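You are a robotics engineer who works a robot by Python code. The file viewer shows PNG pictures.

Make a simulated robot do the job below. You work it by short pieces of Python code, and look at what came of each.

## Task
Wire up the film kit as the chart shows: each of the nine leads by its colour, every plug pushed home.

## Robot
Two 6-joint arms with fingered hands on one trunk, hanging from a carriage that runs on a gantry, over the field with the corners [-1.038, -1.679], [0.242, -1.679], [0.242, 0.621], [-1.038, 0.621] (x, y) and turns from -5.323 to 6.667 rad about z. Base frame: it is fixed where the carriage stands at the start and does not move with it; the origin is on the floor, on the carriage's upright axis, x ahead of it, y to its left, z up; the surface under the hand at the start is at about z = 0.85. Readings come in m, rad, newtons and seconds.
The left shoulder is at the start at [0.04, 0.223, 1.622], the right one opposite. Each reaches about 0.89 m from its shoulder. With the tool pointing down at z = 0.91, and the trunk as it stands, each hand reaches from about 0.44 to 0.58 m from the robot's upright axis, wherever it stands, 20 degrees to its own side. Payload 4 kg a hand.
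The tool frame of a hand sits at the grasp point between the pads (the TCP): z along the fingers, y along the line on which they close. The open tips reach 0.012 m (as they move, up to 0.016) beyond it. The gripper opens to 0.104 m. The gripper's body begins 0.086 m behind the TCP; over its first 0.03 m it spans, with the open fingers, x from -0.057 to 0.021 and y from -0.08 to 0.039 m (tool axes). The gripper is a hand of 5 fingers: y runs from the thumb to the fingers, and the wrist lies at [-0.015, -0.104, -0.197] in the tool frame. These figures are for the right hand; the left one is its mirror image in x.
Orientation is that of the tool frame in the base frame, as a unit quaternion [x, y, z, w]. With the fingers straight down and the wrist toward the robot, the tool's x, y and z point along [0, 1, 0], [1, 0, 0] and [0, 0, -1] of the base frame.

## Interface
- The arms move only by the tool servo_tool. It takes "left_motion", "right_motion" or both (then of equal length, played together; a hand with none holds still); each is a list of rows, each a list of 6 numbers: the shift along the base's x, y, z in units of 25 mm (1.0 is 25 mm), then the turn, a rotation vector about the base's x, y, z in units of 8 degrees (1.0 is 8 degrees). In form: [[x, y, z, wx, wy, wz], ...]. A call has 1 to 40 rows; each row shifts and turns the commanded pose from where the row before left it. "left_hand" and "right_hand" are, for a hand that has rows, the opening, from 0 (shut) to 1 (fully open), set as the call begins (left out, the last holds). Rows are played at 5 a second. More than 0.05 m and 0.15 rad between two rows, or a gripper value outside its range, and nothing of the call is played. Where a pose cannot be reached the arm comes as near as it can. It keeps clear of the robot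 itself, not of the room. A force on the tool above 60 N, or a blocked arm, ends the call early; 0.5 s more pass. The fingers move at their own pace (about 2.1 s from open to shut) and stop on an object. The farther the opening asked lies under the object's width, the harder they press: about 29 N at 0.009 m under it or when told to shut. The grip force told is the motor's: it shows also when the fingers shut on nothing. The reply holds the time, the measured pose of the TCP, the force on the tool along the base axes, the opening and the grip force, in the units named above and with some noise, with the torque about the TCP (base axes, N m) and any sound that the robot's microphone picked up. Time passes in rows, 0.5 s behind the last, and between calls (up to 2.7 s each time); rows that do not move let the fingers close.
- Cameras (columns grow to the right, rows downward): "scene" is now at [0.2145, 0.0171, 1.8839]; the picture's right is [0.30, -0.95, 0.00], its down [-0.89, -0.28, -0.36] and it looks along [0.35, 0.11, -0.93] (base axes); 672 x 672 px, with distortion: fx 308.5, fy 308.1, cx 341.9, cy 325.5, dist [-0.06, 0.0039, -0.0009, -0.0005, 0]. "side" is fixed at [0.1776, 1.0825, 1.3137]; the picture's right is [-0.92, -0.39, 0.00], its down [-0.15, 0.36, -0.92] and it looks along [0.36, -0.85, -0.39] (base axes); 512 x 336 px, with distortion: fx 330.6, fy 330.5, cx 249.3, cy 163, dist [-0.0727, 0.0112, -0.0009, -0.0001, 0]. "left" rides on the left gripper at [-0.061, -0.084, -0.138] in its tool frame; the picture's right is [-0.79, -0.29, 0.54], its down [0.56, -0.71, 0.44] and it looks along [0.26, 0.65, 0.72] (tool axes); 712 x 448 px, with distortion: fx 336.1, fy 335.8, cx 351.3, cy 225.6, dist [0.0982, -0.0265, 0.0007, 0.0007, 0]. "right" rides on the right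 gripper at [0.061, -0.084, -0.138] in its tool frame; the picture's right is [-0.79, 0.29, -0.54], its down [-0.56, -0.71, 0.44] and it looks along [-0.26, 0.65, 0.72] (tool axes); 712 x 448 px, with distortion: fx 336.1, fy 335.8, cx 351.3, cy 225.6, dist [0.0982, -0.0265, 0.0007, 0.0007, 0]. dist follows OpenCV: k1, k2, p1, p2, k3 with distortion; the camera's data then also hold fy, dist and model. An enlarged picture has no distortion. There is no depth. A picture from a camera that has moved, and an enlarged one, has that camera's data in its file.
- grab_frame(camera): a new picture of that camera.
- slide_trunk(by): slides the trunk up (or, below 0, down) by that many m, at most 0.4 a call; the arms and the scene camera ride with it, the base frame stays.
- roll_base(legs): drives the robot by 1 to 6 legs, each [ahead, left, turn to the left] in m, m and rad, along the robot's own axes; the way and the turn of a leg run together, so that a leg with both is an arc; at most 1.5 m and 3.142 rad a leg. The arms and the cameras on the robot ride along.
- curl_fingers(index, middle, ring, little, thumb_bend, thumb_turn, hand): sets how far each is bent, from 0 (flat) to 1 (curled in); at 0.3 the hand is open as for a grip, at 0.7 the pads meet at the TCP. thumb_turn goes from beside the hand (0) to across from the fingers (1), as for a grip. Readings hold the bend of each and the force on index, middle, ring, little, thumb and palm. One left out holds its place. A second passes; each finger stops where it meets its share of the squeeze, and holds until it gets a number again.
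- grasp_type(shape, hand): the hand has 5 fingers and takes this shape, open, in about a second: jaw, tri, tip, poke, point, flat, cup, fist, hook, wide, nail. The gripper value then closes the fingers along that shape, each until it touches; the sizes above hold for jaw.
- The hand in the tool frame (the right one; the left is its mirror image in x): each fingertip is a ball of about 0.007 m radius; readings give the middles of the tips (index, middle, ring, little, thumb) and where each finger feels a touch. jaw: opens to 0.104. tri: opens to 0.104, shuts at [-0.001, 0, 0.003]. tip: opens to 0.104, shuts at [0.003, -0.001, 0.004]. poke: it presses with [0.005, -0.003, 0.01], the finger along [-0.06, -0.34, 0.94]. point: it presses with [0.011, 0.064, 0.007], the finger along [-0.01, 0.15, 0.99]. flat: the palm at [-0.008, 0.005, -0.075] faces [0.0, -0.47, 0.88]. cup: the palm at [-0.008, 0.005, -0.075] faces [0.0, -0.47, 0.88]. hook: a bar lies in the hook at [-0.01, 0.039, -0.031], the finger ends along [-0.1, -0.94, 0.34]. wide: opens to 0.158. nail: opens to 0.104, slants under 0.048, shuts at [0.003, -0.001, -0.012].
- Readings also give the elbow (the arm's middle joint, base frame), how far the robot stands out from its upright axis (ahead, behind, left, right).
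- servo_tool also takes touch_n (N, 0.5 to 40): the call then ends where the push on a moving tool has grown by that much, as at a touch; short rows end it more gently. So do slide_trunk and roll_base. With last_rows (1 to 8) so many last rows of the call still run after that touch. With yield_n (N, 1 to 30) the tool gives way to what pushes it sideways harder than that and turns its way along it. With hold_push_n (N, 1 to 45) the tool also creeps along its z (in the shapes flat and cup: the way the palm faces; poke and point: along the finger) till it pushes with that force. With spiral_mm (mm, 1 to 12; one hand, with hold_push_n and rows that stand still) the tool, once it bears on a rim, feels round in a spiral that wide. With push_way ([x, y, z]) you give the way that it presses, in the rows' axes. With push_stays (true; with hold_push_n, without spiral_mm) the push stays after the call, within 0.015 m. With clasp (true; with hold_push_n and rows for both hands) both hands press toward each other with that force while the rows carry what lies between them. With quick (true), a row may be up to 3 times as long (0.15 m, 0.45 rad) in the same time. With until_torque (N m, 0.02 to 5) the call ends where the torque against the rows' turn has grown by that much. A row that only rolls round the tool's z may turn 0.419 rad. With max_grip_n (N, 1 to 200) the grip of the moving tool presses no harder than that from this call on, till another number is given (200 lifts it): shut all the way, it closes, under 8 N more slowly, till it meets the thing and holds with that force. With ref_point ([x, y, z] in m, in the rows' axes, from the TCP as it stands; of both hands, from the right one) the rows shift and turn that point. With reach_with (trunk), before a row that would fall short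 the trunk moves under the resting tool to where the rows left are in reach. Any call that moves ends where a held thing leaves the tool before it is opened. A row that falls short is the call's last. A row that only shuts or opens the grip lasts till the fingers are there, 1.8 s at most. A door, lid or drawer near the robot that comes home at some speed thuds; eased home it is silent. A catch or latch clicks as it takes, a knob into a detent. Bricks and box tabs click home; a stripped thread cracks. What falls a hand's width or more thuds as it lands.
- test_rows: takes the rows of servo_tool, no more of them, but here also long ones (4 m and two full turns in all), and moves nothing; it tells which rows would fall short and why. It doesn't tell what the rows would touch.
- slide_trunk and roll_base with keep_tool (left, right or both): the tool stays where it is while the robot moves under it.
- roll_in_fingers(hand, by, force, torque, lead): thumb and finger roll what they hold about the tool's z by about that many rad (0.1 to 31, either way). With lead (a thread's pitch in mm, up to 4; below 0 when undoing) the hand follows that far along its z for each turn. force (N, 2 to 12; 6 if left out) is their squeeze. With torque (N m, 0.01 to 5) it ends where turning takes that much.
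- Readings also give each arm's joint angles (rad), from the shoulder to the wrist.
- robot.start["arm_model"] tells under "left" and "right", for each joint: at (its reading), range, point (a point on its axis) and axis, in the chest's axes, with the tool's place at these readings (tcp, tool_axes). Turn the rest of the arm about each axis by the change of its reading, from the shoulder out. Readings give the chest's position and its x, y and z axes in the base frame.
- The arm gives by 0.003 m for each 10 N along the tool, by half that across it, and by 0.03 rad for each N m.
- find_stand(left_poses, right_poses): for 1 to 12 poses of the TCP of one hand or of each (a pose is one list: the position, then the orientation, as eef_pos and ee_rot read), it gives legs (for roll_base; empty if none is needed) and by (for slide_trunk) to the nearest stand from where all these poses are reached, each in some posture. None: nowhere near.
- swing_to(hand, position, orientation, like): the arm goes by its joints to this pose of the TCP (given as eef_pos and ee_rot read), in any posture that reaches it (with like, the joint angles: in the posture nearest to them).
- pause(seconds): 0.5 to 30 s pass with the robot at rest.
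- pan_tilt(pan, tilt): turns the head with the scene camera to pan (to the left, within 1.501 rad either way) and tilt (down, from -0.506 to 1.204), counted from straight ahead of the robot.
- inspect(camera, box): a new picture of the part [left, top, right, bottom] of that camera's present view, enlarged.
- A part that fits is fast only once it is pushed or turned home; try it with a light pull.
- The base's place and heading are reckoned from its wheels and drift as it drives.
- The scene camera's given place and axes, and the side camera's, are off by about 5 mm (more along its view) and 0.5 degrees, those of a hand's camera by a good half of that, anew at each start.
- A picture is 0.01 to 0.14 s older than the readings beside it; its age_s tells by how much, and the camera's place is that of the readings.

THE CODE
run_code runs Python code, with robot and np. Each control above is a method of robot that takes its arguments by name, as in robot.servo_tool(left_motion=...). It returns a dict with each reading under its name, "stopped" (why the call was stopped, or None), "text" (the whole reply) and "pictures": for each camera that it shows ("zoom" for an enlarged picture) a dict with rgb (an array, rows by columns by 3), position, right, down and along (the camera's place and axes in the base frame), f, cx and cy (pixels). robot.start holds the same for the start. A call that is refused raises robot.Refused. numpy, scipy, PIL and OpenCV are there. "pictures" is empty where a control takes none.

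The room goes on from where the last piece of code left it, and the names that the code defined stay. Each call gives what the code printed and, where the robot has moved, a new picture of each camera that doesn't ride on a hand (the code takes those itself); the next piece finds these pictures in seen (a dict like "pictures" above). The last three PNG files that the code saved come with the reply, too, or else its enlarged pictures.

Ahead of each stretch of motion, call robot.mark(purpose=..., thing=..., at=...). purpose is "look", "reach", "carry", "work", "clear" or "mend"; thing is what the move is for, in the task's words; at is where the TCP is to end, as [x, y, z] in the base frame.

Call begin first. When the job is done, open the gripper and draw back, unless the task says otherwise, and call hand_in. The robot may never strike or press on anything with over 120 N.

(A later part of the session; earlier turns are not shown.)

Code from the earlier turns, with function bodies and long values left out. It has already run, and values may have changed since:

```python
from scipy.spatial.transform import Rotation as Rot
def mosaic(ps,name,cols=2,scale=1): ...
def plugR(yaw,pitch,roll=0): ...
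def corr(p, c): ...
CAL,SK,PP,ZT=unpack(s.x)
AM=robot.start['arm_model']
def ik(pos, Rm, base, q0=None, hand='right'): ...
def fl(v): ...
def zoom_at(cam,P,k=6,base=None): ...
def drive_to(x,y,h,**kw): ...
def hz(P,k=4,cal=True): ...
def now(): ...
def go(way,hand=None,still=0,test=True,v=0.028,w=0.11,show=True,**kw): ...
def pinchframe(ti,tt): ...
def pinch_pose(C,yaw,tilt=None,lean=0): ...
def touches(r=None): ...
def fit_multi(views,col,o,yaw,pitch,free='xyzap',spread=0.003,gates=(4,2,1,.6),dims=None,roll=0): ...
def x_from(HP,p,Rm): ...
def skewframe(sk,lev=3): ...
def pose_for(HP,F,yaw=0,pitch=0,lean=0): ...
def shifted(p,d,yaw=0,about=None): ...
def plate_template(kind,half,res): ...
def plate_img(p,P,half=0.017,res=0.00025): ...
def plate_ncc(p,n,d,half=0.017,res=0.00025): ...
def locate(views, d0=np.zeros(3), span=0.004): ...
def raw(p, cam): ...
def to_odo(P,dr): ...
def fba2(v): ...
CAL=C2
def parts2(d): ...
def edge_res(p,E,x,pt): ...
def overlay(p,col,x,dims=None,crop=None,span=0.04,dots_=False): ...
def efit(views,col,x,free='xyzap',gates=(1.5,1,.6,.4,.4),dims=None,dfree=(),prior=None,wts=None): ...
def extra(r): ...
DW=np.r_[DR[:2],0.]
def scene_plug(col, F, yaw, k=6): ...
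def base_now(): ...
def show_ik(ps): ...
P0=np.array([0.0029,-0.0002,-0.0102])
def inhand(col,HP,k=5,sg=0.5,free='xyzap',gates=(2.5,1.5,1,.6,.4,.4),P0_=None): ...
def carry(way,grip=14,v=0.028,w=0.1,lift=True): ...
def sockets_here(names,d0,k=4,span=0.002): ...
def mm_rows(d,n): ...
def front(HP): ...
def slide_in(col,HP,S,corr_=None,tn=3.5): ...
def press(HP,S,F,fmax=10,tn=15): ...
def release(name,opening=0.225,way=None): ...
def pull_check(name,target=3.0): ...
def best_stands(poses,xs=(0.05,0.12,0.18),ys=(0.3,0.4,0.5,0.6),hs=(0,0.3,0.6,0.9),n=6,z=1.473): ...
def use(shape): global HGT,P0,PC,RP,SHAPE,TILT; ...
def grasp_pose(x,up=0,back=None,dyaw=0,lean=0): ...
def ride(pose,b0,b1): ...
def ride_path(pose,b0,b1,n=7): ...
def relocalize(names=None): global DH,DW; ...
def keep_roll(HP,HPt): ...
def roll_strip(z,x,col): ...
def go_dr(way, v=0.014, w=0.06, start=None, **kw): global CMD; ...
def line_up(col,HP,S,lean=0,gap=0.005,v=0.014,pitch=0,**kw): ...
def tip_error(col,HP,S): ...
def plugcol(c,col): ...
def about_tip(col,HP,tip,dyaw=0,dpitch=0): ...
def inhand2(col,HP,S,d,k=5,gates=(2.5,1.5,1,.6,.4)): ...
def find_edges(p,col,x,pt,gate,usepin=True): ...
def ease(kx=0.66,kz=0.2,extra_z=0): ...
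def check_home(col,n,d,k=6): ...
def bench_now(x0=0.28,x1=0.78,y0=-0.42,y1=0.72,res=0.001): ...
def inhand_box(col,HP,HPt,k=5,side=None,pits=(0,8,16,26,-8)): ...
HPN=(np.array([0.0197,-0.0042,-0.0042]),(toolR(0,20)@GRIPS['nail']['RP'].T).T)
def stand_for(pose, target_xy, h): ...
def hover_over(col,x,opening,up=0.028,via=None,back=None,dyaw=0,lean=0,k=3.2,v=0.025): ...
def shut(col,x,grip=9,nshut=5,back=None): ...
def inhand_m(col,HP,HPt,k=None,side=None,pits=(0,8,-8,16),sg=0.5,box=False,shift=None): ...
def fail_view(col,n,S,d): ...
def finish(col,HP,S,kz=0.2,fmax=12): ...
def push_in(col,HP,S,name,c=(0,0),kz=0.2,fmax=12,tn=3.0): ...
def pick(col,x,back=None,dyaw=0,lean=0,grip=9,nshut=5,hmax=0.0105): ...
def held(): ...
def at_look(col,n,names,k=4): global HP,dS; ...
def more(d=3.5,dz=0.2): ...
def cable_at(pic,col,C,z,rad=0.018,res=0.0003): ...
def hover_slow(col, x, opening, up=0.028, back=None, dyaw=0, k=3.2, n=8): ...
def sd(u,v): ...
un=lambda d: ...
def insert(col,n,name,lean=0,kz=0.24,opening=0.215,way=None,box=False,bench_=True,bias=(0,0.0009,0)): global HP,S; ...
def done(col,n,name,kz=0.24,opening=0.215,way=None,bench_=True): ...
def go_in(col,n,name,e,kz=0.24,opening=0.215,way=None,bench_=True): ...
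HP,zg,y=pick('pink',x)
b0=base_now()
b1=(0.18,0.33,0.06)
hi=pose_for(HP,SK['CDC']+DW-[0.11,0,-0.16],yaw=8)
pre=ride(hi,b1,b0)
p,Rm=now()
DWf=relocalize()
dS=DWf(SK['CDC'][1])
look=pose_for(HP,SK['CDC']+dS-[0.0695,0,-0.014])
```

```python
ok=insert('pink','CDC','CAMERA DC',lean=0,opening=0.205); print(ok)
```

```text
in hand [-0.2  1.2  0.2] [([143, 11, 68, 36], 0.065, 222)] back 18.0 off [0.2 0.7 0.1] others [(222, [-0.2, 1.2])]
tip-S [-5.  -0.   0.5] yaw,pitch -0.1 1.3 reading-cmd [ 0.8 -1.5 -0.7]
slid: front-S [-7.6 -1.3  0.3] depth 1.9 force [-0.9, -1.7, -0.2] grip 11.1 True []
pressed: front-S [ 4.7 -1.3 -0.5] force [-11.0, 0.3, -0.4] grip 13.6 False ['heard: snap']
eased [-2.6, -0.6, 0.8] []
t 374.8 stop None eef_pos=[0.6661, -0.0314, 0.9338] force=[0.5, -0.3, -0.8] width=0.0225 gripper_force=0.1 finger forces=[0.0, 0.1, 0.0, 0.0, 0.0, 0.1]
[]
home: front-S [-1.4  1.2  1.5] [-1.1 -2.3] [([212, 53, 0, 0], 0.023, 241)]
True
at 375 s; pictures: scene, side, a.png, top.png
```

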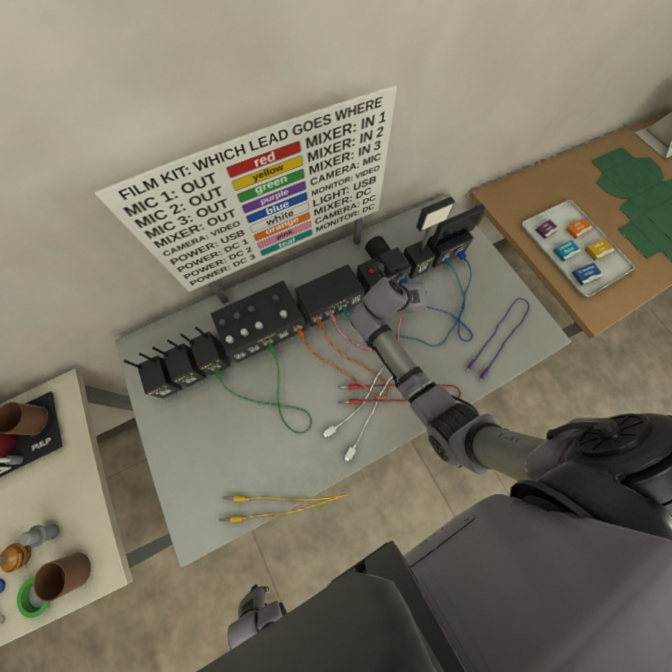

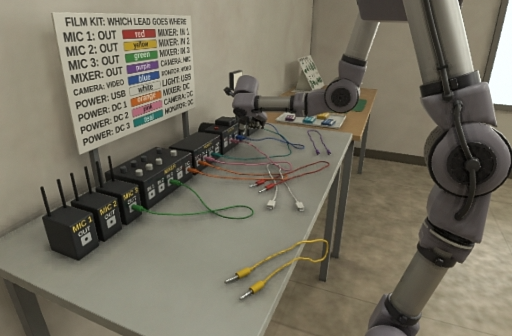

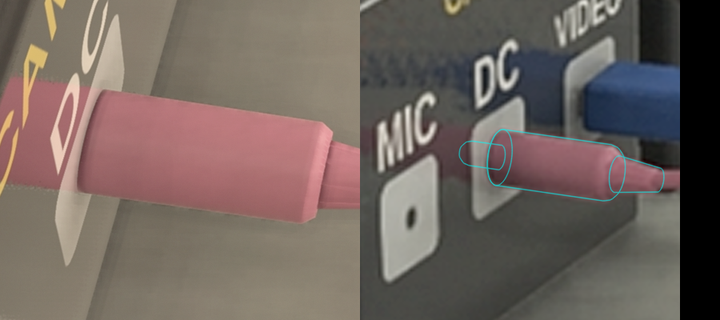

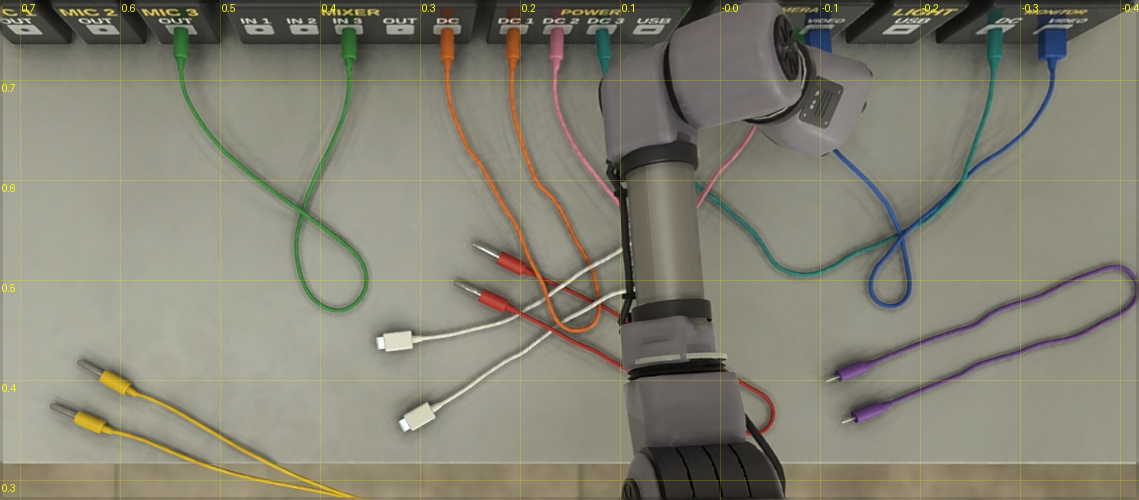

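```python
xo,q,z=scene_plug('yellow',np.array([0.363,0.643])+DW[:2],65); print(xo,np.degrees(xo[3]),q)
xi,q,z2=scene_plug('yellow',np.array([0.405,0.617])+DW[:2],60); print(xi,np.degrees(xi[3]),q)
mosaic([overlay(z,'yellow',xo,crop=500,span=0.06),overlay(z2,'yellow',xi,crop=500,span=0.06)],'a.png',2,0.8)
xw=xo.copy(); xw[:3]-=DWf(xo[1]); xiw=xi.copy(); xiw[:3]-=DWf(xi[1])
print(plugR(xw[3],0).T@(xiw[:3]-xw[:3]))
g=grasp_pose(xw,0.0); h_=grasp_pose(xw,0.04)
best_stands([g,h_],xs=(-0.26,-0.2,-0.14,-0.08),ys=(0.5,0.56,0.615),hs=(0.3,0.5,0.7,0.9),n=8)
print()
best_stands([pose_for(HPN,SK['MIC2']-[0.075,0,-0.02]),pose_for(HPN,SK['MIC2'])],xs=(0.03,0.08,0.13,0.18),ys=(0.56,0.615),hs=(0.5,0.6,0.7,0.8,0.9),n=8)
```

```text
[0.361  0.6392 0.8578 1.1689 0.     0.    ] 66.97535548563836 [([157, 38, 134, 0], 0.068, 214)]
[0.402  0.6134 0.8578 1.0601 0.     0.    ] 60.73829232887624 [([154, 36, 132, 0], 0.085, 185)]
[-0.0077 -0.0478  0.    ]
(0.77, -0.2, 0.5, 0.9, [[-0.0, -0.0, 1.2, -0.8, -1.0, 2.0], [-0.0, -0.0, 1.4, -0.7, -1.1, 1.9]])
(0.77, -0.26, 0.615, 0.7, [[0.0, 0.1, 1.2, -0.6, -0.8, 1.8], [0.0, 0.1, 1.3, -0.5, -1.0, 1.7]])
(0.77, -0.26, 0.56, 0.9, [[-0.0, 0.2, 1.2, -0.6, -0.9, 2.0], [-0.1, 0.2, 1.4, -0.5, -1.1, 1.9]])
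(0.69, -0.26, 0.5, 0.9, [[0.1, 0.1, 1.1, -0.7, -1.0, 2.0], [0.1, 0.1, 1.3, -0.6, -1.1, 1.9]])
(0.68, -0.2, 0.615, 0.7, [[-0.1, 0.0, 1.3, -0.7, -0.9, 1.8], [-0.1, 0.0, 1.5, -0.6, -1.0, 1.7]])
(0.68, -0.26, 0.615, 0.9, [[-0.1, 0.3, 1.3, -0.5, -0.9, 2.0], [-0.2, 0.3, 1.5, -0.4, -1.0, 1.9]])
(0.64, -0.2, 0.56, 0.9, [[-0.1, 0.1, 1.4, -0.7, -1.0, 2.0], [-0.2, 0.1, 1.5, -0.6, -1.1, 1.9]])
(0.64, -0.26, 0.56, 0.7, [[0.1, 0.0, 1.0, -0.7, -0.9, 1.9], [0.1, -0.0, 1.2, -0.7, -1.0, 1.8]])

(0.26, 0.18, 0.615, 0.7, [[0.0, -0.2, 1.4, -0.8, -1.8, 2.7], [0.2, -0.1, 1.1, -0.7, -1.7, 2.7]])
(0.26, 0.13, 0.615, 0.7, [[0.1, -0.1, 1.3, -0.7, -1.7, 2.7], [0.3, -0.0, 0.9, -0.6, -1.6, 2.7]])
(0.26, 0.13, 0.615, 0.6, [[0.2, -0.2, 1.2, -0.8, -1.7, 2.7], [0.4, -0.1, 0.8, -0.7, -1.6, 2.7]])
(0.24, 0.08, 0.615, 0.7, [[0.2, -0.1, 1.1, -0.6, -1.7, 2.7], [0.5, 0.0, 0.7, -0.6, -1.5, 2.8]])
(0.23, 0.18, 0.615, 0.6, [[0.1, -0.3, 1.3, -0.9, -1.7, 2.7], [0.3, -0.2, 1.0, -0.8, -1.6, 2.7]])
(0.23, 0.08, 0.615, 0.8, [[0.2, 0.0, 1.2, -0.5, -1.8, 2.7], [0.4, 0.1, 0.8, -0.5, -1.6, 2.8]])
(0.23, 0.03, 0.615, 0.9, [[0.2, 0.2, 1.2, -0.4, -1.8, 2.8], [0.4, 0.3, 0.7, -0.3, -1.5, 2.8]])
(0.22, 0.13, 0.615, 0.5, [[0.2, -0.3, 1.0, -0.9, -1.6, 2.7], [0.5, -0.2, 0.6, -0.8, -1.5, 2.8]])
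at 375 s; pictures: a.png
```

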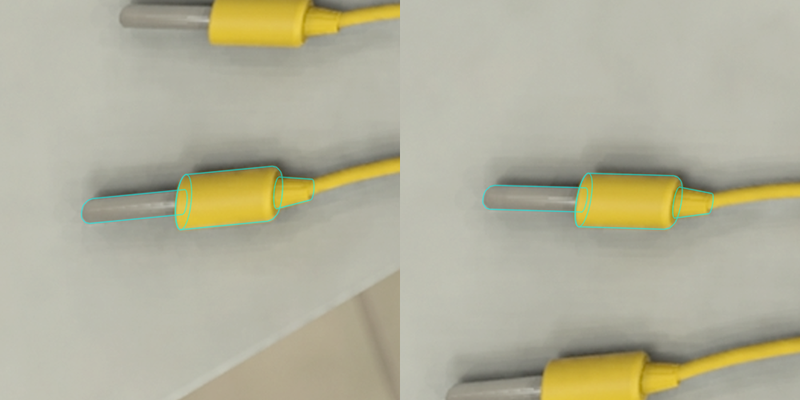

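```python
g=grasp_pose(xw,0.05); b1=stand_for(now(),g[0][:2]+DW[:2],0.76); print(b1); print(ride_path(now(),base_now(),b1).round(3))
print(ik(g[0],g[1],b1+(1.473,)))
assert b1[1]<0.615
robot.mark(purpose='reach',thing='first yellow plug',at=fl(grasp_pose(xw)[0]))
drive_to(*b1); DWf=relocalize()
x=xw.copy(); x[:3]+=DWf(xw[1])
x,T=hover_over('yellow',x,0.215); mosaic([T[0],T[1]['rgb']],'a.png',2,0.8)
```

```text
(-0.24949241253403193, 0.5937774786021226, 0.76)
[[ 0.665 -0.031  0.184]
 [ 0.646  0.09   0.126]
 [ 0.614  0.209  0.061]
 [ 0.568  0.323 -0.01 ]
 [ 0.508  0.431 -0.086]
 [ 0.437  0.531 -0.166]
 [ 0.355  0.622 -0.249]]
(array([-0.0328,  0.0949,  0.    ,  1.4172, -0.5483, -1.0388,  1.7557]), 2.096565308302182e-09)
t 378.0 stop None eef_pos=[0.3554, 0.6159, 0.9349] force=[0.4, -1.0, -0.4] width=0.0225 robot x, y, heading=[-0.2492, 0.582, 0.761]
drift [-1.5  2.2  0. ] heading 0.001 n 8
hover fit [-0.7  0.4  0. ] 66.9 [([129, 14, 209, 28], 0.031, 338)] width 0.0225
at 380 s; pictures: scene, side, a.png
```

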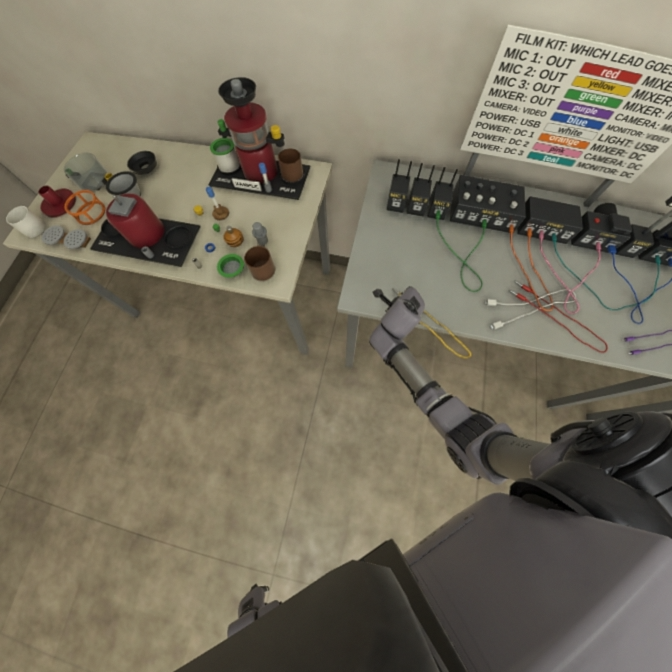

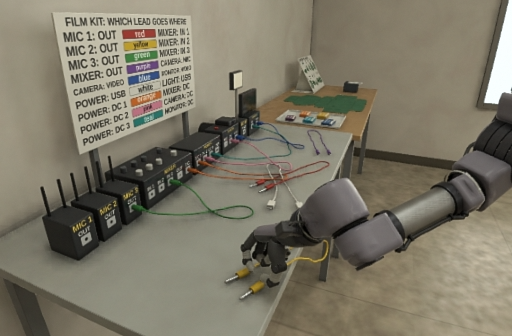

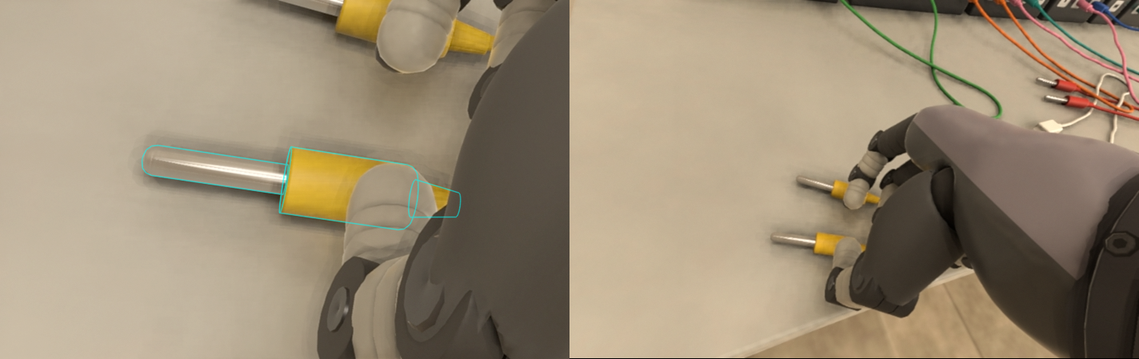

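```python
x2=x.copy(); x2[:3]+=0.0018*plugR(x[3],0)[:,1]
HP,zg,y=pick('yellow',x2); HP_table=HP
mosaic([overlay(zg,'yellow',y)],'a.png',1,0.7)
b0=base_now(); b1=(0.12,0.605,0.68)
look=pose_for(HP,SK['MIC2']+DW-[0.07,0,-0.02]); pre=ride((look[0]+[-0.02,0,0.02],look[1]),b1,b0); print(pre[0],now()[0]); show_ik([pre]); print(ik(*look,b1+(1.473,)),ik(*pose_for(HP,SK['MIC2']+DW),b1+(1.473,)))
```

```text
down: tips above bench [7.4 6.7] [0.0, 0.0, 0.0, 0.0, 1.6, 0.0] True
t 385.5 stop None eef_pos=[0.3529, 0.6261, 0.8438] force=[-0.8, 0.9, 4.7] width=0.0093 gripper_force=8.6 finger forces=[7.2, 0.0, 0.1, 0.0, 10.3, 0.0]
gripped [ 0.0204 -0.0056 -0.0072] [ 0.8966 -0.2857  0.3384] [([142, 10, 207, 45], 0.017, 349)] [array([ 0.0051,  0.0048, -0.0116]), array([-0.0003, -0.0092, -0.012 ])] tips [0.0069 0.0065]
[0.254  0.6236 0.9167] [0.3538 0.6258 0.8438]
[ 0.15 -0.17  0.    1.27 -0.76 -1.8   2.69] 0.0
(array([ 0.2053, -0.1367,  0.    ,  1.1371, -0.707 , -1.7424,  2.7391]), 5.921934231141502e-09) (array([ 0.4211, -0.0415,  0.    ,  0.7689, -0.6122, -1.5976,  2.802 ]), 3.870595913693286e-11)
at 386 s; pictures: scene, side, a.png
```

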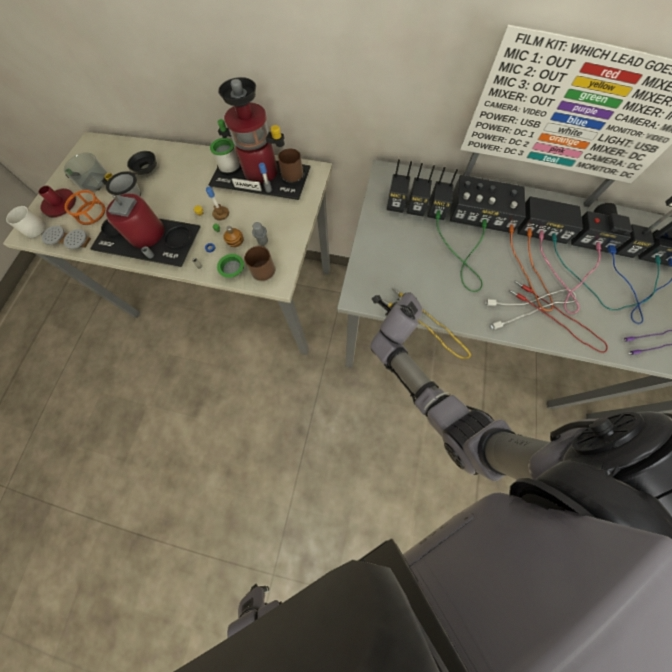

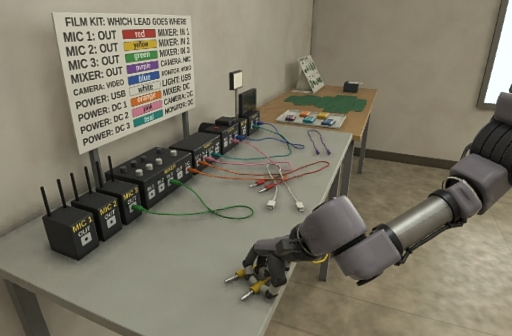

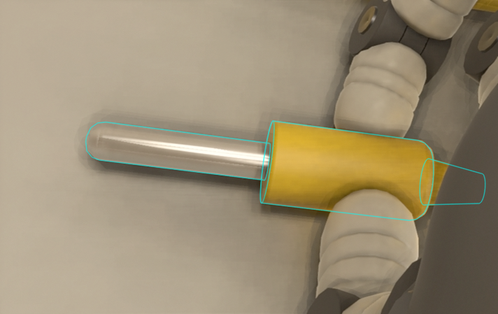

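```python
b1=(0.065,0.61,0.76)
print(ik(*look,b1+(1.473,)),ik(*pose_for(HP,SK['MIC2']+DW+[0.012,0,0]),b1+(1.473,)))
p,Rm=now(); F=front(HP)
pre=pose_for(HP,[F[0]-0.004,F[1]-0.022,0.935],yaw=40); print(pre[0],ride(pre,b0,b1)[0]); show_ik([pre])
robot.mark(purpose='carry',thing='first yellow plug to MIC 2 OUT',at=fl(look[0]))
r=carry([pre]); print(held())
drive_to(*b1); print(held()); DWf=relocalize(); dS=DWf(SK['MIC2'][1])
look=pose_for(HP,SK['MIC2']+dS-[0.07,0,-0.02])
r=carry([look],lift=False,v=0.024); print(held())
at_look('yellow','MIC2',('MIC2','MIC1')); bench_now(y0=0.0,y1=0.8)
```

```text
(array([ 0.2708,  0.0137,  0.    ,  1.0637, -0.5497, -1.74  ,  2.7575]), 1.1158777014229539e-08) (array([ 0.5893,  0.1002,  0.    ,  0.473 , -0.5005, -1.4671,  2.8296]), 2.6504528859804397e-13)
[0.3424 0.6089 0.921 ] [0.6569 0.6362 0.921 ]
[ 0.08 -0.01  0.    1.37 -0.7  -1.42  2.15] 0.0
t 388.0 stop None eef_pos=[0.3423, 0.6083, 0.922] force=[-0.3, 0.5, 0.0] width=0.0079 gripper_force=6.1 finger forces=[6.7, 0.0, 0.1, 0.1, 6.7, 0.0]
True
t 390.4 stop None eef_pos=[0.6539, 0.6243, 0.9212] force=[-0.3, 0.3, -0.1] width=0.0082 robot x, y, heading=[0.0607, 0.6028, 0.752]
True
drift [-1.1  2.4  0. ] heading 0.0004 n 7
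t 393.2 stop None eef_pos=[0.6459, 0.6048, 0.8971] force=[0.6, -0.2, -0.3] width=0.0082 gripper_force=6.7 finger forces=[6.4, 0.0, 0.0, 0.0, 6.4, 0.0]
True
in hand [-2.4  0.8  0.2] [([159, 13, 213, 37], 0.059, 372)] back 18.9 off [ 0.5  1.  -0.6] others [(371, [-2.4, 0.8]), (370, [-2.4, 0.8]), (89, [3.2, -4.4])]
sockets at [-3.   0.5  0. ] [0.993, 0.181] -> [-3.   0.6  0.2]
at 393 s; pictures: scene, side, a.png, top.png
```

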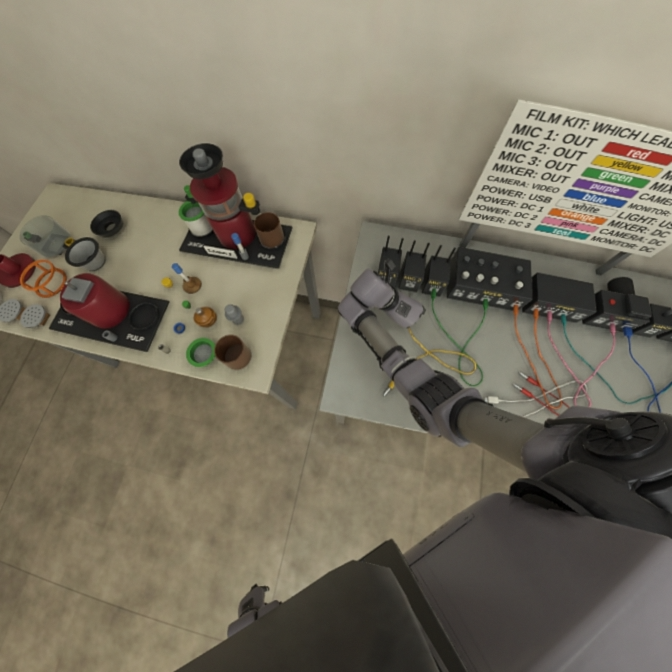

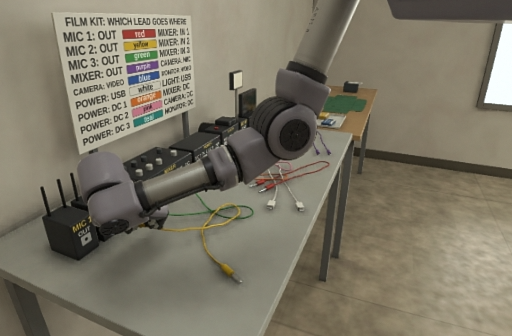

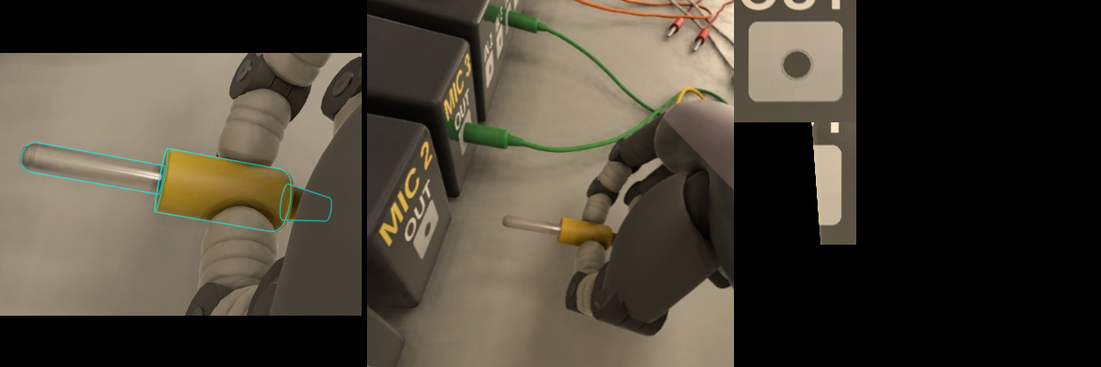

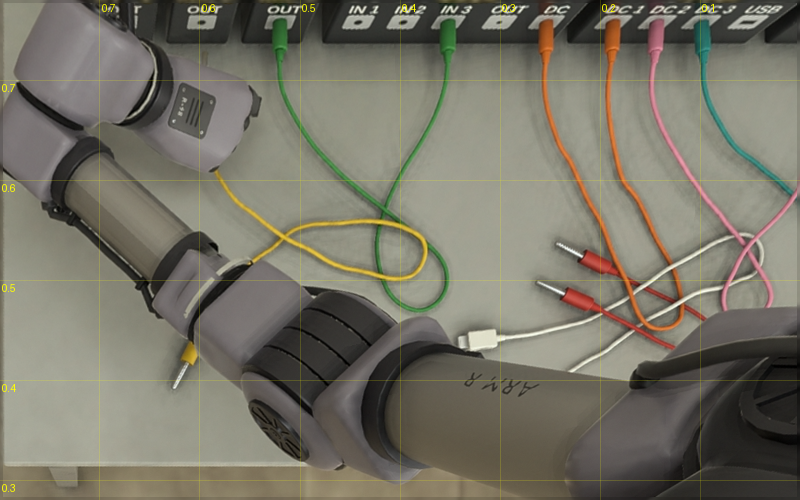

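```python
dS,T=sockets_here(('MIC2',),dS,4)
ok=insert('yellow','MIC2','MIC 2 OUT',lean=0,opening=0.23); print(ok)
```

```text
sockets at [-2.9  0.3 -0.2] [0.993] -> [-3.   0.5  0.1]
in hand [ 1.6 -0.3 -0.1] [([149, 13, 212, 46], 0.051, 359)] back 18.5 off [ 0.7  1.1 -1. ] others [(359, [1.6, -0.3])]
tip-S [-5.3  1.5  0.2] yaw,pitch 1.8 -0.3 reading-cmd [ 0.6 -2.  -0. ]
slid: front-S [-18.1  -1.4  -0.2] depth 11.9 force [-0.7, 0.0, -0.9] grip 9.6 True []
pressed: front-S [ 2.2 -0.7 -1.2] force [-10.1, -0.5, -0.8] grip 14.2 False ['heard: snap']
eased [-0.8, -1.0, 0.2] []
t 406.4 stop None eef_pos=[0.6646, 0.6042, 0.9343] force=[-0.5, -0.7, -0.1] width=0.0247 gripper_force=0.1 finger forces=[0.0, 0.0, 0.0, 0.0, 0.1, 0.1]
[]
home: front-S [ 1.4  0.2 -0.3] [-1.  -1.8] [([227, 53, 0, 0], 0.043, 242)]
True
at 406 s; pictures: scene, side, a.png, top.png
```

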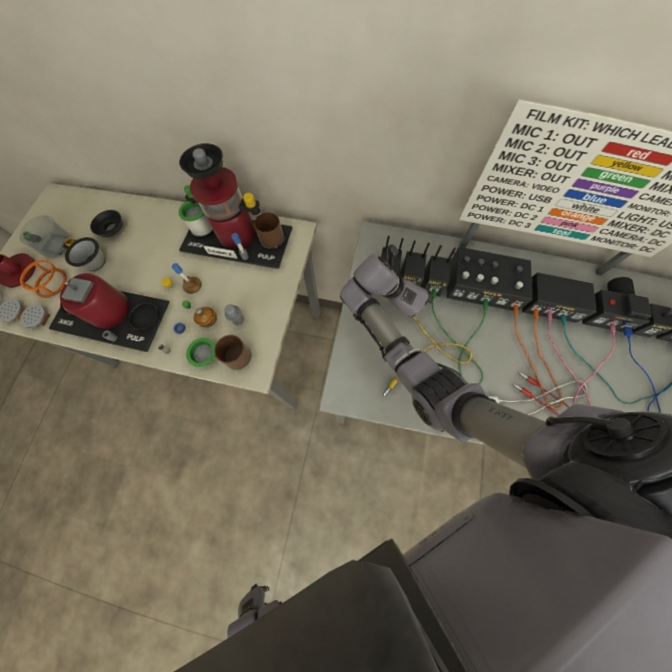

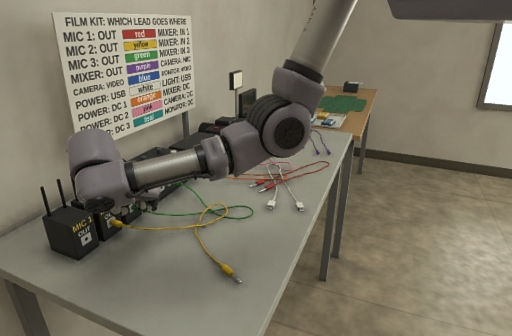

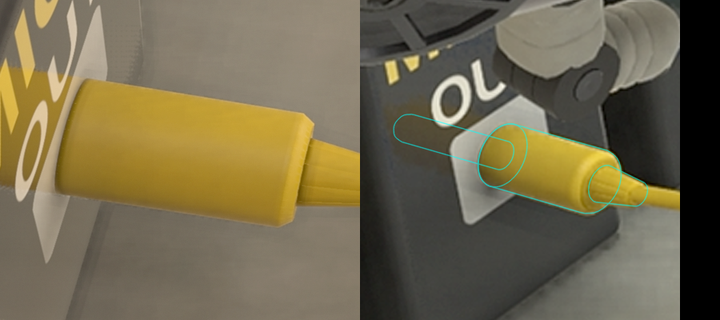

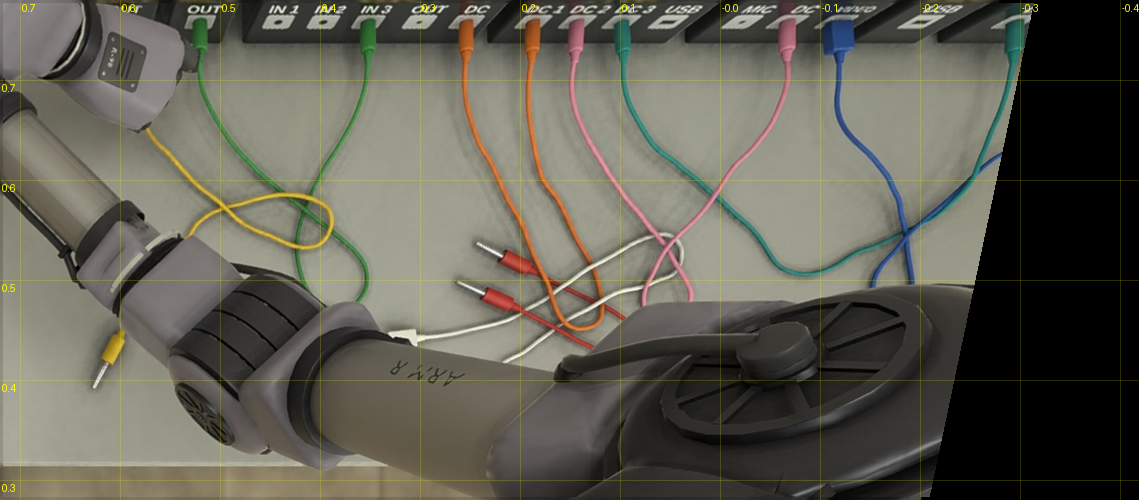

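```python
xi,q,z2=scene_plug('yellow',np.array([0.42,0.612])+DW[:2],155); print(xi,np.degrees(xi[3]),q)
mosaic([overlay(z2,'yellow',xi,crop=500,span=0.06)],'a.png',1,0.8)
xw=xi.copy(); xw[:3]-=DWf(xi[1])
g=grasp_pose(xw,0.0); h_=grasp_pose(xw,0.05)
best_stands([g,h_],xs=(-0.26,-0.2,-0.14,-0.08,-0.02,0.04),ys=(0.45,0.52,0.58,0.615),hs=(0.3,0.5,0.7,0.9,1.1),n=10)
print()
best_stands([pose_for(HPN,SK['IN2']-[0.075,0,-0.02]),pose_for(HPN,SK['IN2'])],xs=(0.03,0.08,0.13,0.18),ys=(0.5,0.56,0.615),hs=(0.1,0.2,0.3,0.4,0.5,0.6,0.7),n=8)
print(np.array(AM['right']['range']).round(2))
```

```text
[0.4153 0.6172 0.8578 2.6567 0.     0.    ] 152.21778280627072 [([139, 25, 116, 27], 0.092, 187)]
(0.77, -0.08, 0.615, 0.3, [[0.2, 0.0, 1.2, 0.7, -1.1, -0.6], [0.2, 0.0, 1.4, 0.6, -1.2, -0.5]])
(0.74, -0.14, 0.52, 0.7, [[0.2, 0.3, 1.2, 0.8, -0.9, -0.3], [0.1, 0.3, 1.4, 0.7, -1.0, -0.2]])
(0.73, -0.2, 0.58, 0.9, [[-0.0, 0.6, 1.2, 1.3, -0.7, -0.4], [-0.1, 0.7, 1.4, 1.2, -0.7, -0.2]])
(0.73, -0.2, 0.52, 0.9, [[0.1, 0.5, 1.1, 1.1, -0.8, -0.3], [0.0, 0.6, 1.3, 1.0, -0.8, -0.1]])
(0.72, -0.14, 0.615, 0.5, [[0.2, 0.2, 1.1, 0.9, -1.0, -0.6], [0.2, 0.3, 1.3, 0.8, -1.1, -0.4]])
(0.71, -0.08, 0.52, 0.5, [[0.2, 0.0, 1.2, 0.6, -1.0, -0.4], [0.1, 0.0, 1.5, 0.5, -1.1, -0.3]])
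(0.69, -0.14, 0.45, 0.9, [[0.1, 0.3, 1.3, 0.8, -0.8, -0.1], [0.0, 0.4, 1.5, 0.7, -0.9, 0.0]])
(0.69, -0.2, 0.615, 0.9, [[-0.1, 0.7, 1.2, 1.4, -0.7, -0.5], [-0.2, 0.8, 1.4, 1.3, -0.7, -0.3]])
(0.68, -0.08, 0.58, 0.3, [[0.3, -0.1, 1.1, 0.6, -1.1, -0.6], [0.2, -0.1, 1.3, 0.5, -1.2, -0.5]])
(0.68, -0.14, 0.58, 0.5, [[0.3, 0.2, 1.1, 0.8, -1.0, -0.6], [0.2, 0.2, 1.3, 0.7, -1.1, -0.4]])

(0.48, 0.18, 0.615, 0.3, [[-0.0, -0.2, 1.4, -0.8, -1.5, 2.4], [0.2, -0.1, 1.1, -0.8, -1.4, 2.4]])
(0.48, 0.13, 0.615, 0.3, [[0.1, -0.1, 1.3, -0.8, -1.5, 2.4], [0.4, -0.1, 0.9, -0.7, -1.4, 2.5]])
(0.44, 0.18, 0.615, 0.4, [[-0.1, -0.1, 1.5, -0.8, -1.6, 2.4], [0.1, -0.0, 1.2, -0.7, -1.5, 2.5]])
(0.44, 0.13, 0.615, 0.4, [[0.0, -0.0, 1.4, -0.7, -1.6, 2.4], [0.3, 0.0, 1.0, -0.7, -1.4, 2.5]])
(0.44, 0.13, 0.56, 0.4, [[0.1, -0.1, 1.3, -0.8, -1.6, 2.5], [0.3, -0.1, 0.9, -0.7, -1.5, 2.5]])
(0.42, 0.08, 0.615, 0.5, [[0.1, 0.1, 1.3, -0.6, -1.6, 2.5], [0.3, 0.1, 0.9, -0.5, -1.4, 2.5]])
(0.41, 0.18, 0.56, 0.4, [[-0.0, -0.2, 1.4, -0.9, -1.6, 2.4], [0.2, -0.1, 1.1, -0.8, -1.5, 2.5]])
(0.39, 0.13, 0.615, 0.5, [[-0.1, 0.1, 1.4, -0.6, -1.6, 2.5], [0.2, 0.1, 1.1, -0.5, -1.5, 2.5]])
[[-1.15  2.97]
 [-0.4   2.57]
 [ 0.    0.  ]
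 [ 0.03  2.51]
 [-2.86  2.86]
 [-2.01  2.01]
 [-3.    3.  ]]
at 406 s; pictures: a.png
```

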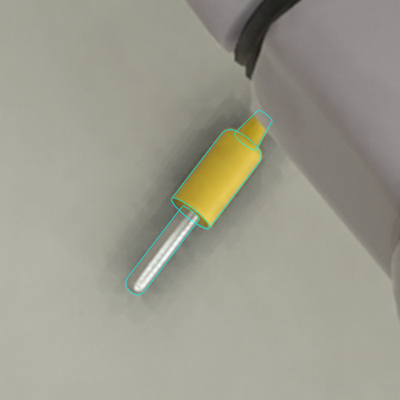

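```python
b1=(-0.13,0.56,0.66)
print(ride_path(now(),base_now(),b1).round(3)); print(ik(*grasp_pose(xw,0.0),b1+(1.473,)))
robot.mark(purpose='reach',thing='second yellow plug',at=fl(grasp_pose(xw)[0]))
drive_to(*b1); DWf=relocalize()
x=xw.copy(); x[:3]+=DWf(xw[1])
p,Rm=now(); a,Rg=grasp_pose(x,0.07); mid=((p+a)/2+[0,0,0.015],Rot.from_euler('z',76,degrees=True).as_matrix()@Rm)
x,T=hover_over('yellow',x,0.225,via=[mid]); mosaic([T[0],T[1]['rgb']],'a.png',2,0.8)
```

```text
[[ 0.666  0.605  0.061]
 [ 0.634  0.587  0.03 ]
 [ 0.602  0.57  -0.002]
 [ 0.57   0.553 -0.034]
 [ 0.538  0.537 -0.066]
 [ 0.505  0.521 -0.098]
 [ 0.472  0.506 -0.13 ]]
(array([ 0.1085,  0.2843,  0.    ,  1.2647,  0.8441, -0.9058, -0.3819]), 5.502807513613353e-09)
t 408.4 stop None eef_pos=[0.4705, 0.5059, 0.9343] force=[0.5, -0.4, 0.7] width=0.0247 robot x, y, heading=[-0.1291, 0.5635, 0.662]
drift [-1.6  1.9  0. ] heading 0.0008 n 7
hover fit [-1.6  3.5  0. ] 152.5 [([169, 24, 205, 0], 0.052, 362)] width 0.0247
at 414 s; pictures: scene, side, a.png
```

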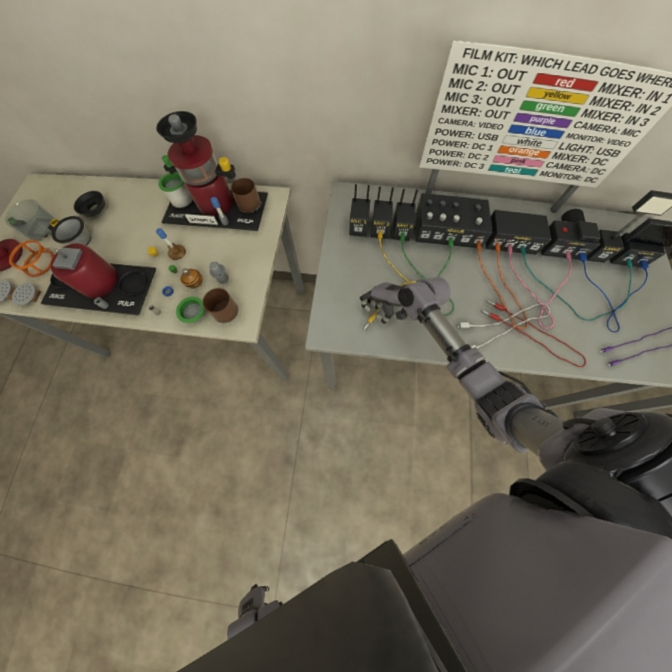

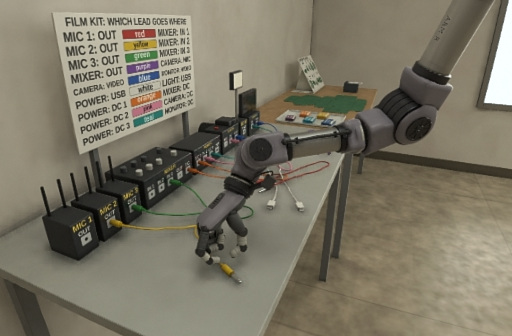

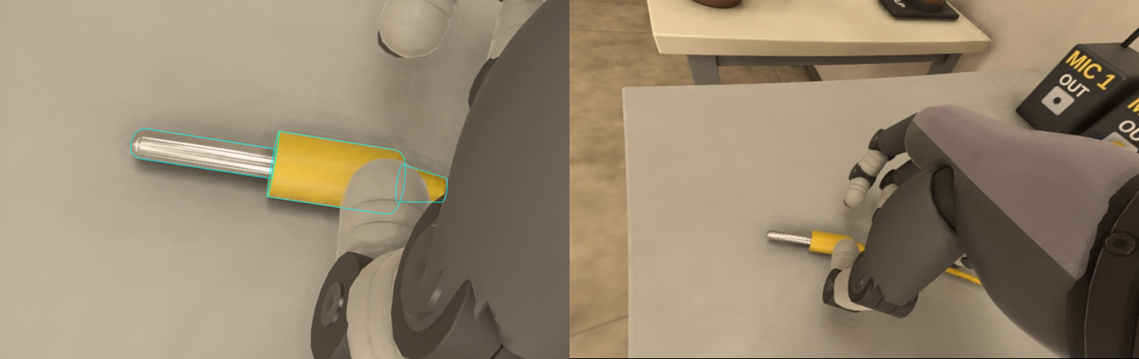

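```python
HP,zg,y=pick('yellow',x); HP_table=HP
mosaic([overlay(zg,'yellow',y)],'a.png',1,0.7)
assert abs(HP[0][0]-0.02)<0.004 and HP[1][0,0]>0.87
b0=base_now(); b1=(0.135,0.60,0.4)
look=pose_for(HP,SK['IN2']+DW-[0.07,0,-0.02]); hi=pose_for(HP,SK['IN2']+DW-[0.09,0,-0.075]); pre=ride(hi,b1,b0); print(pre[0],now()[0]); show_ik([pre]); print(ik(*look,b1+(1.473,)),ik(*pose_for(HP,SK['IN2']+DW),b1+(1.473,)))
robot.mark(purpose='carry',thing='second yellow plug to MIXER IN 2',at=fl(look[0]))
p,Rm=now(); mid=(p*0.6+pre[0]*0.4+[0,0,0.03],Rot.from_euler('z',-50,degrees=True).as_matrix()@Rm)
r=carry([(p+[0,0,0.035],Rot.from_euler('z',-8,degrees=True).as_matrix()@Rm),mid,pre],w=0.11); print(held()); bench_now(y0=0.0,y1=0.8)
```

```text
down: tips above bench [6.7 7.2] [0.1, 0.0, 0.0, 0.0, 1.5, 0.1] True
t 419.1 stop None eef_pos=[0.4299, 0.6115, 0.8453] force=[-0.5, -1.3, 3.6] width=0.0085 gripper_force=8.7 finger forces=[8.0, 0.0, 0.0, 0.1, 9.8, 0.0]
gripped [ 0.0209 -0.006  -0.0066] [ 0.8968 -0.2828  0.3404] [([171, 15, 209, 46], 0.038, 390)] [array([ 0.005 ,  0.0043, -0.0117]), array([ 0.0009, -0.0095, -0.0115])] tips [0.007  0.0061]
[0.3917 0.5095 0.9521] [0.43   0.6107 0.8442]
[-0.01 -0.1   0.    1.57 -0.77 -1.71  2.34] 0.0
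(array([ 0.0561, -0.0651,  0.    ,  1.3209, -0.73  , -1.5809,  2.462 ]), 3.082708461879056e-14) (array([ 0.2782, -0.0034,  0.    ,  0.97  , -0.674 , -1.4707,  2.5311]), 3.8089334190949705e-11)
t 425.0 stop None eef_pos=[0.3906, 0.5091, 0.9501] force=[-0.4, 0.3, -1.4] width=0.0083 gripper_force=6.7 finger forces=[5.8, 0.1, 0.0, 0.0, 6.0, 0.0]
True
at 425 s; pictures: scene, side, a.png, top.png
```

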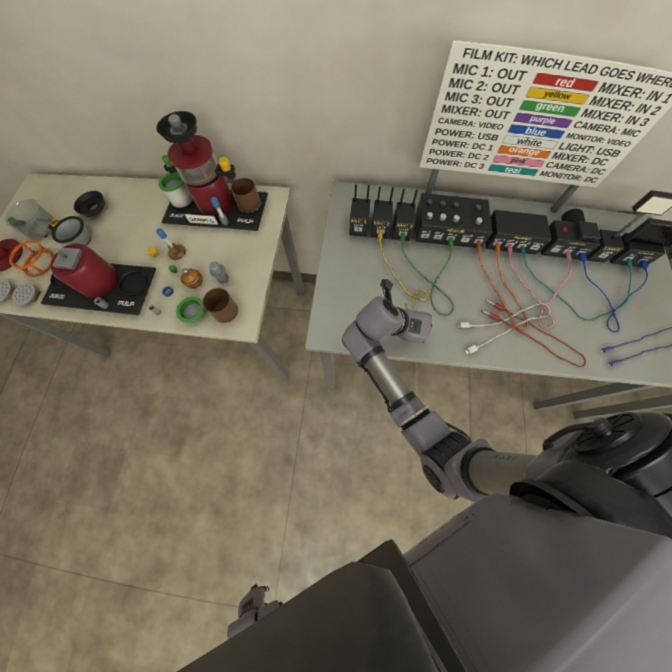

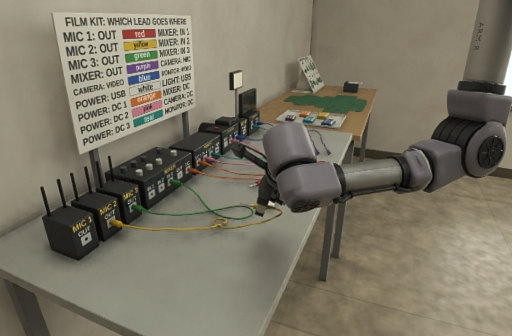

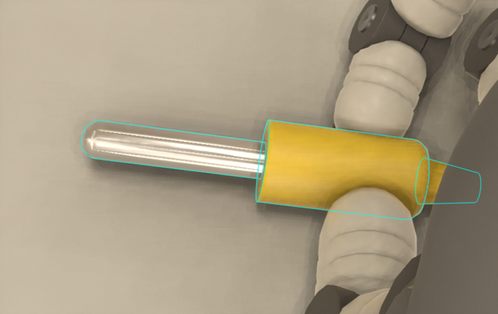

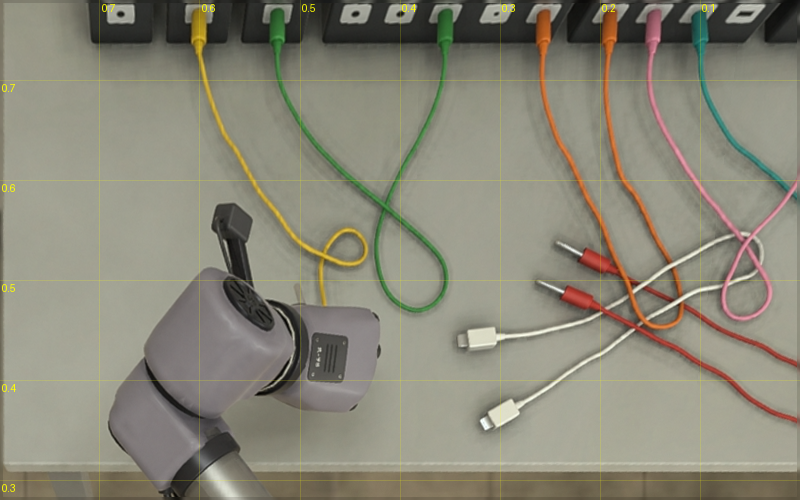

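```python
drive_to(*b1); print(held()); DWf=relocalize(); dS=DWf(SK['IN2'][1])
look=pose_for(HP,SK['IN2']+dS-[0.07,0,-0.022])
r=carry([look],lift=False,v=0.024); print(held())
at_look('yellow','IN2',('IN2','IN1')); bench_now(y0=0.0,y1=0.8)
```

```text
t 427.3 stop None eef_pos=[0.6272, 0.4234, 0.951] force=[-1.2, -0.4, -0.5] width=0.0084 robot x, y, heading=[0.1401, 0.5999, 0.405]
True
drift [-1.4  1.2  0. ] heading 0.0005 n 6
t 428.9 stop None eef_pos=[0.648, 0.4132, 0.8995] force=[-0.1, 0.2, 1.7] width=0.0083 gripper_force=6.4 finger forces=[5.6, 0.0, 0.0, 0.0, 6.0, 0.0]
True
in hand [-4.1 -4.3 -0. ] [([160, 17, 203, 0], 0.041, 339)] back 18.8 off [ 0.3  0.6 -0.3] others [(332, [-4.4, -4.8]), (331, [-4.4, -4.8]), (253, [-4.9, -6.0])]
sockets at [-2.  -0.9 -0.7] [0.963, 0.974] -> [-2.1 -0.7 -0.2]
at 429 s; pictures: scene, side, a.png, top.png
```

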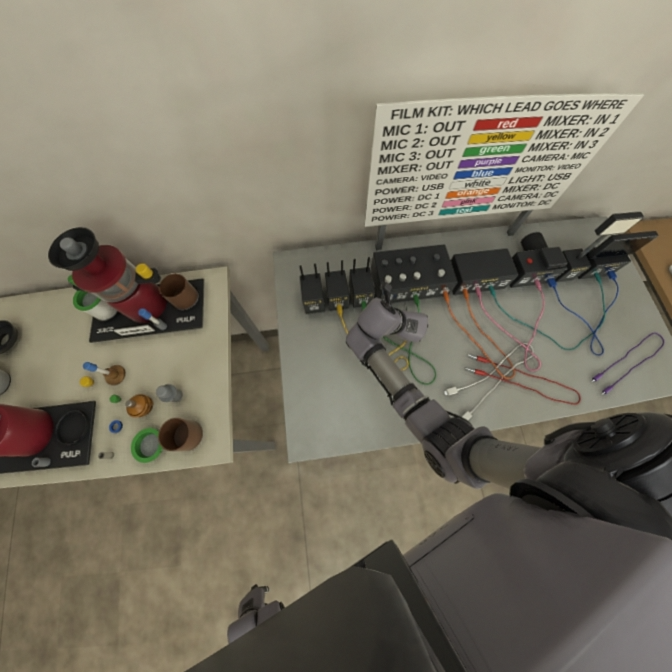

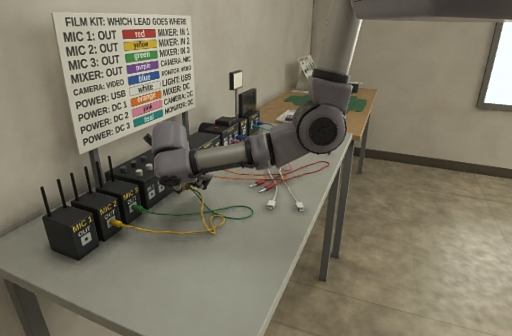

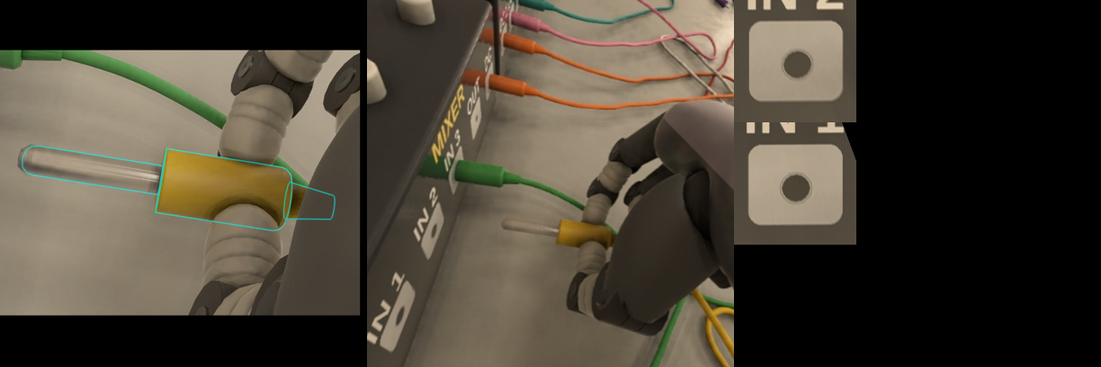

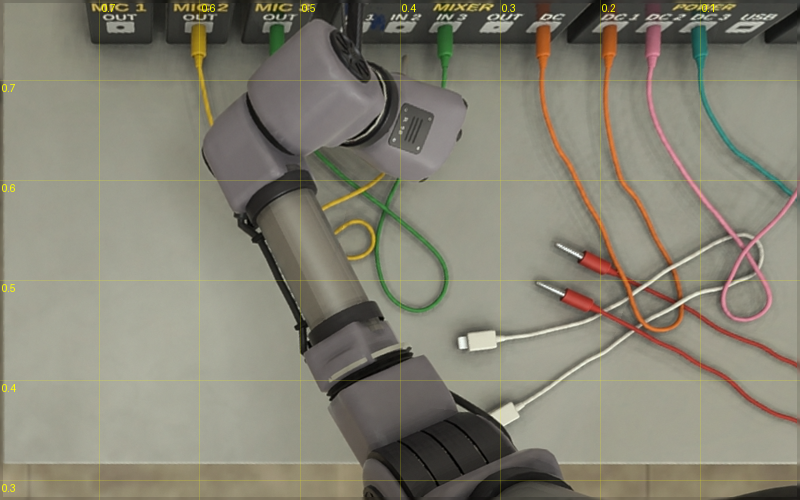

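```python
p,Rm=now(); x0=x_from(HP,p,Rm)
zd=shifted(corr(zoom_at('side',x0[:3]-dS,6),CAL['side']),dS)
z=hz(x0[:3]+0.003*plugR(*x0[3:])[:,0],3.8)
back=(HP[0]-P0)@HP[1][:,0]; C=p+Rm@P0; v=C-z['position']; v/=np.linalg.norm(v)
def prior(y):
    u=plugR(*y[3:])[:,0]; e=y[:3]-C; e-=u*(e@u); return np.array([e@v*1000/0.5])
res=[]
for yw,pt in [(-4,-4),(-3,-2),(-2,0),(-1,2),(0,4)]:
    R=plugR(np.radians(yw),np.radians(pt)); y0=np.r_[C+R[:,0]*back+Rm@[0.0003,0.0006,-0.0003],np.radians(yw),np.radians(pt),0]
    y,q=efit([z],'yellow',y0,gates=(2.5,2.5,1.5,1,.6,.4),prior=prior); print(np.degrees(y[3:5]).round(1),q,((y[:3]-x0[:3])*1000).round(1)); res.append((q[0][2],y))
yb=max(res,key=lambda a:a[0])[1]
mosaic([overlay(z,'yellow',yb,crop=600,span=0.04),overlay(zd,'yellow',yb,crop=440,span=0.05)],'a.png',2)
```

```text
[-3.9 -3.9] [([156, 17, 197, 0], 0.041, 325)] [0.1 0.  0.1]
[-3.8 -3.8] [([157, 17, 199, 0], 0.043, 332)] [0.1 0.1 0.1]
[-3.8 -3.8] [([156, 17, 199, 0], 0.041, 329)] [0.1 0.1 0.1]
[-3.9 -3.9] [([157, 17, 198, 0], 0.042, 329)] [0.1 0.  0.1]
[-4.8 -5.6] [([159, 17, 203, 0], 0.038, 315)] [ 0.3 -0.2 -0.3]
at 429 s; pictures: a.png
```

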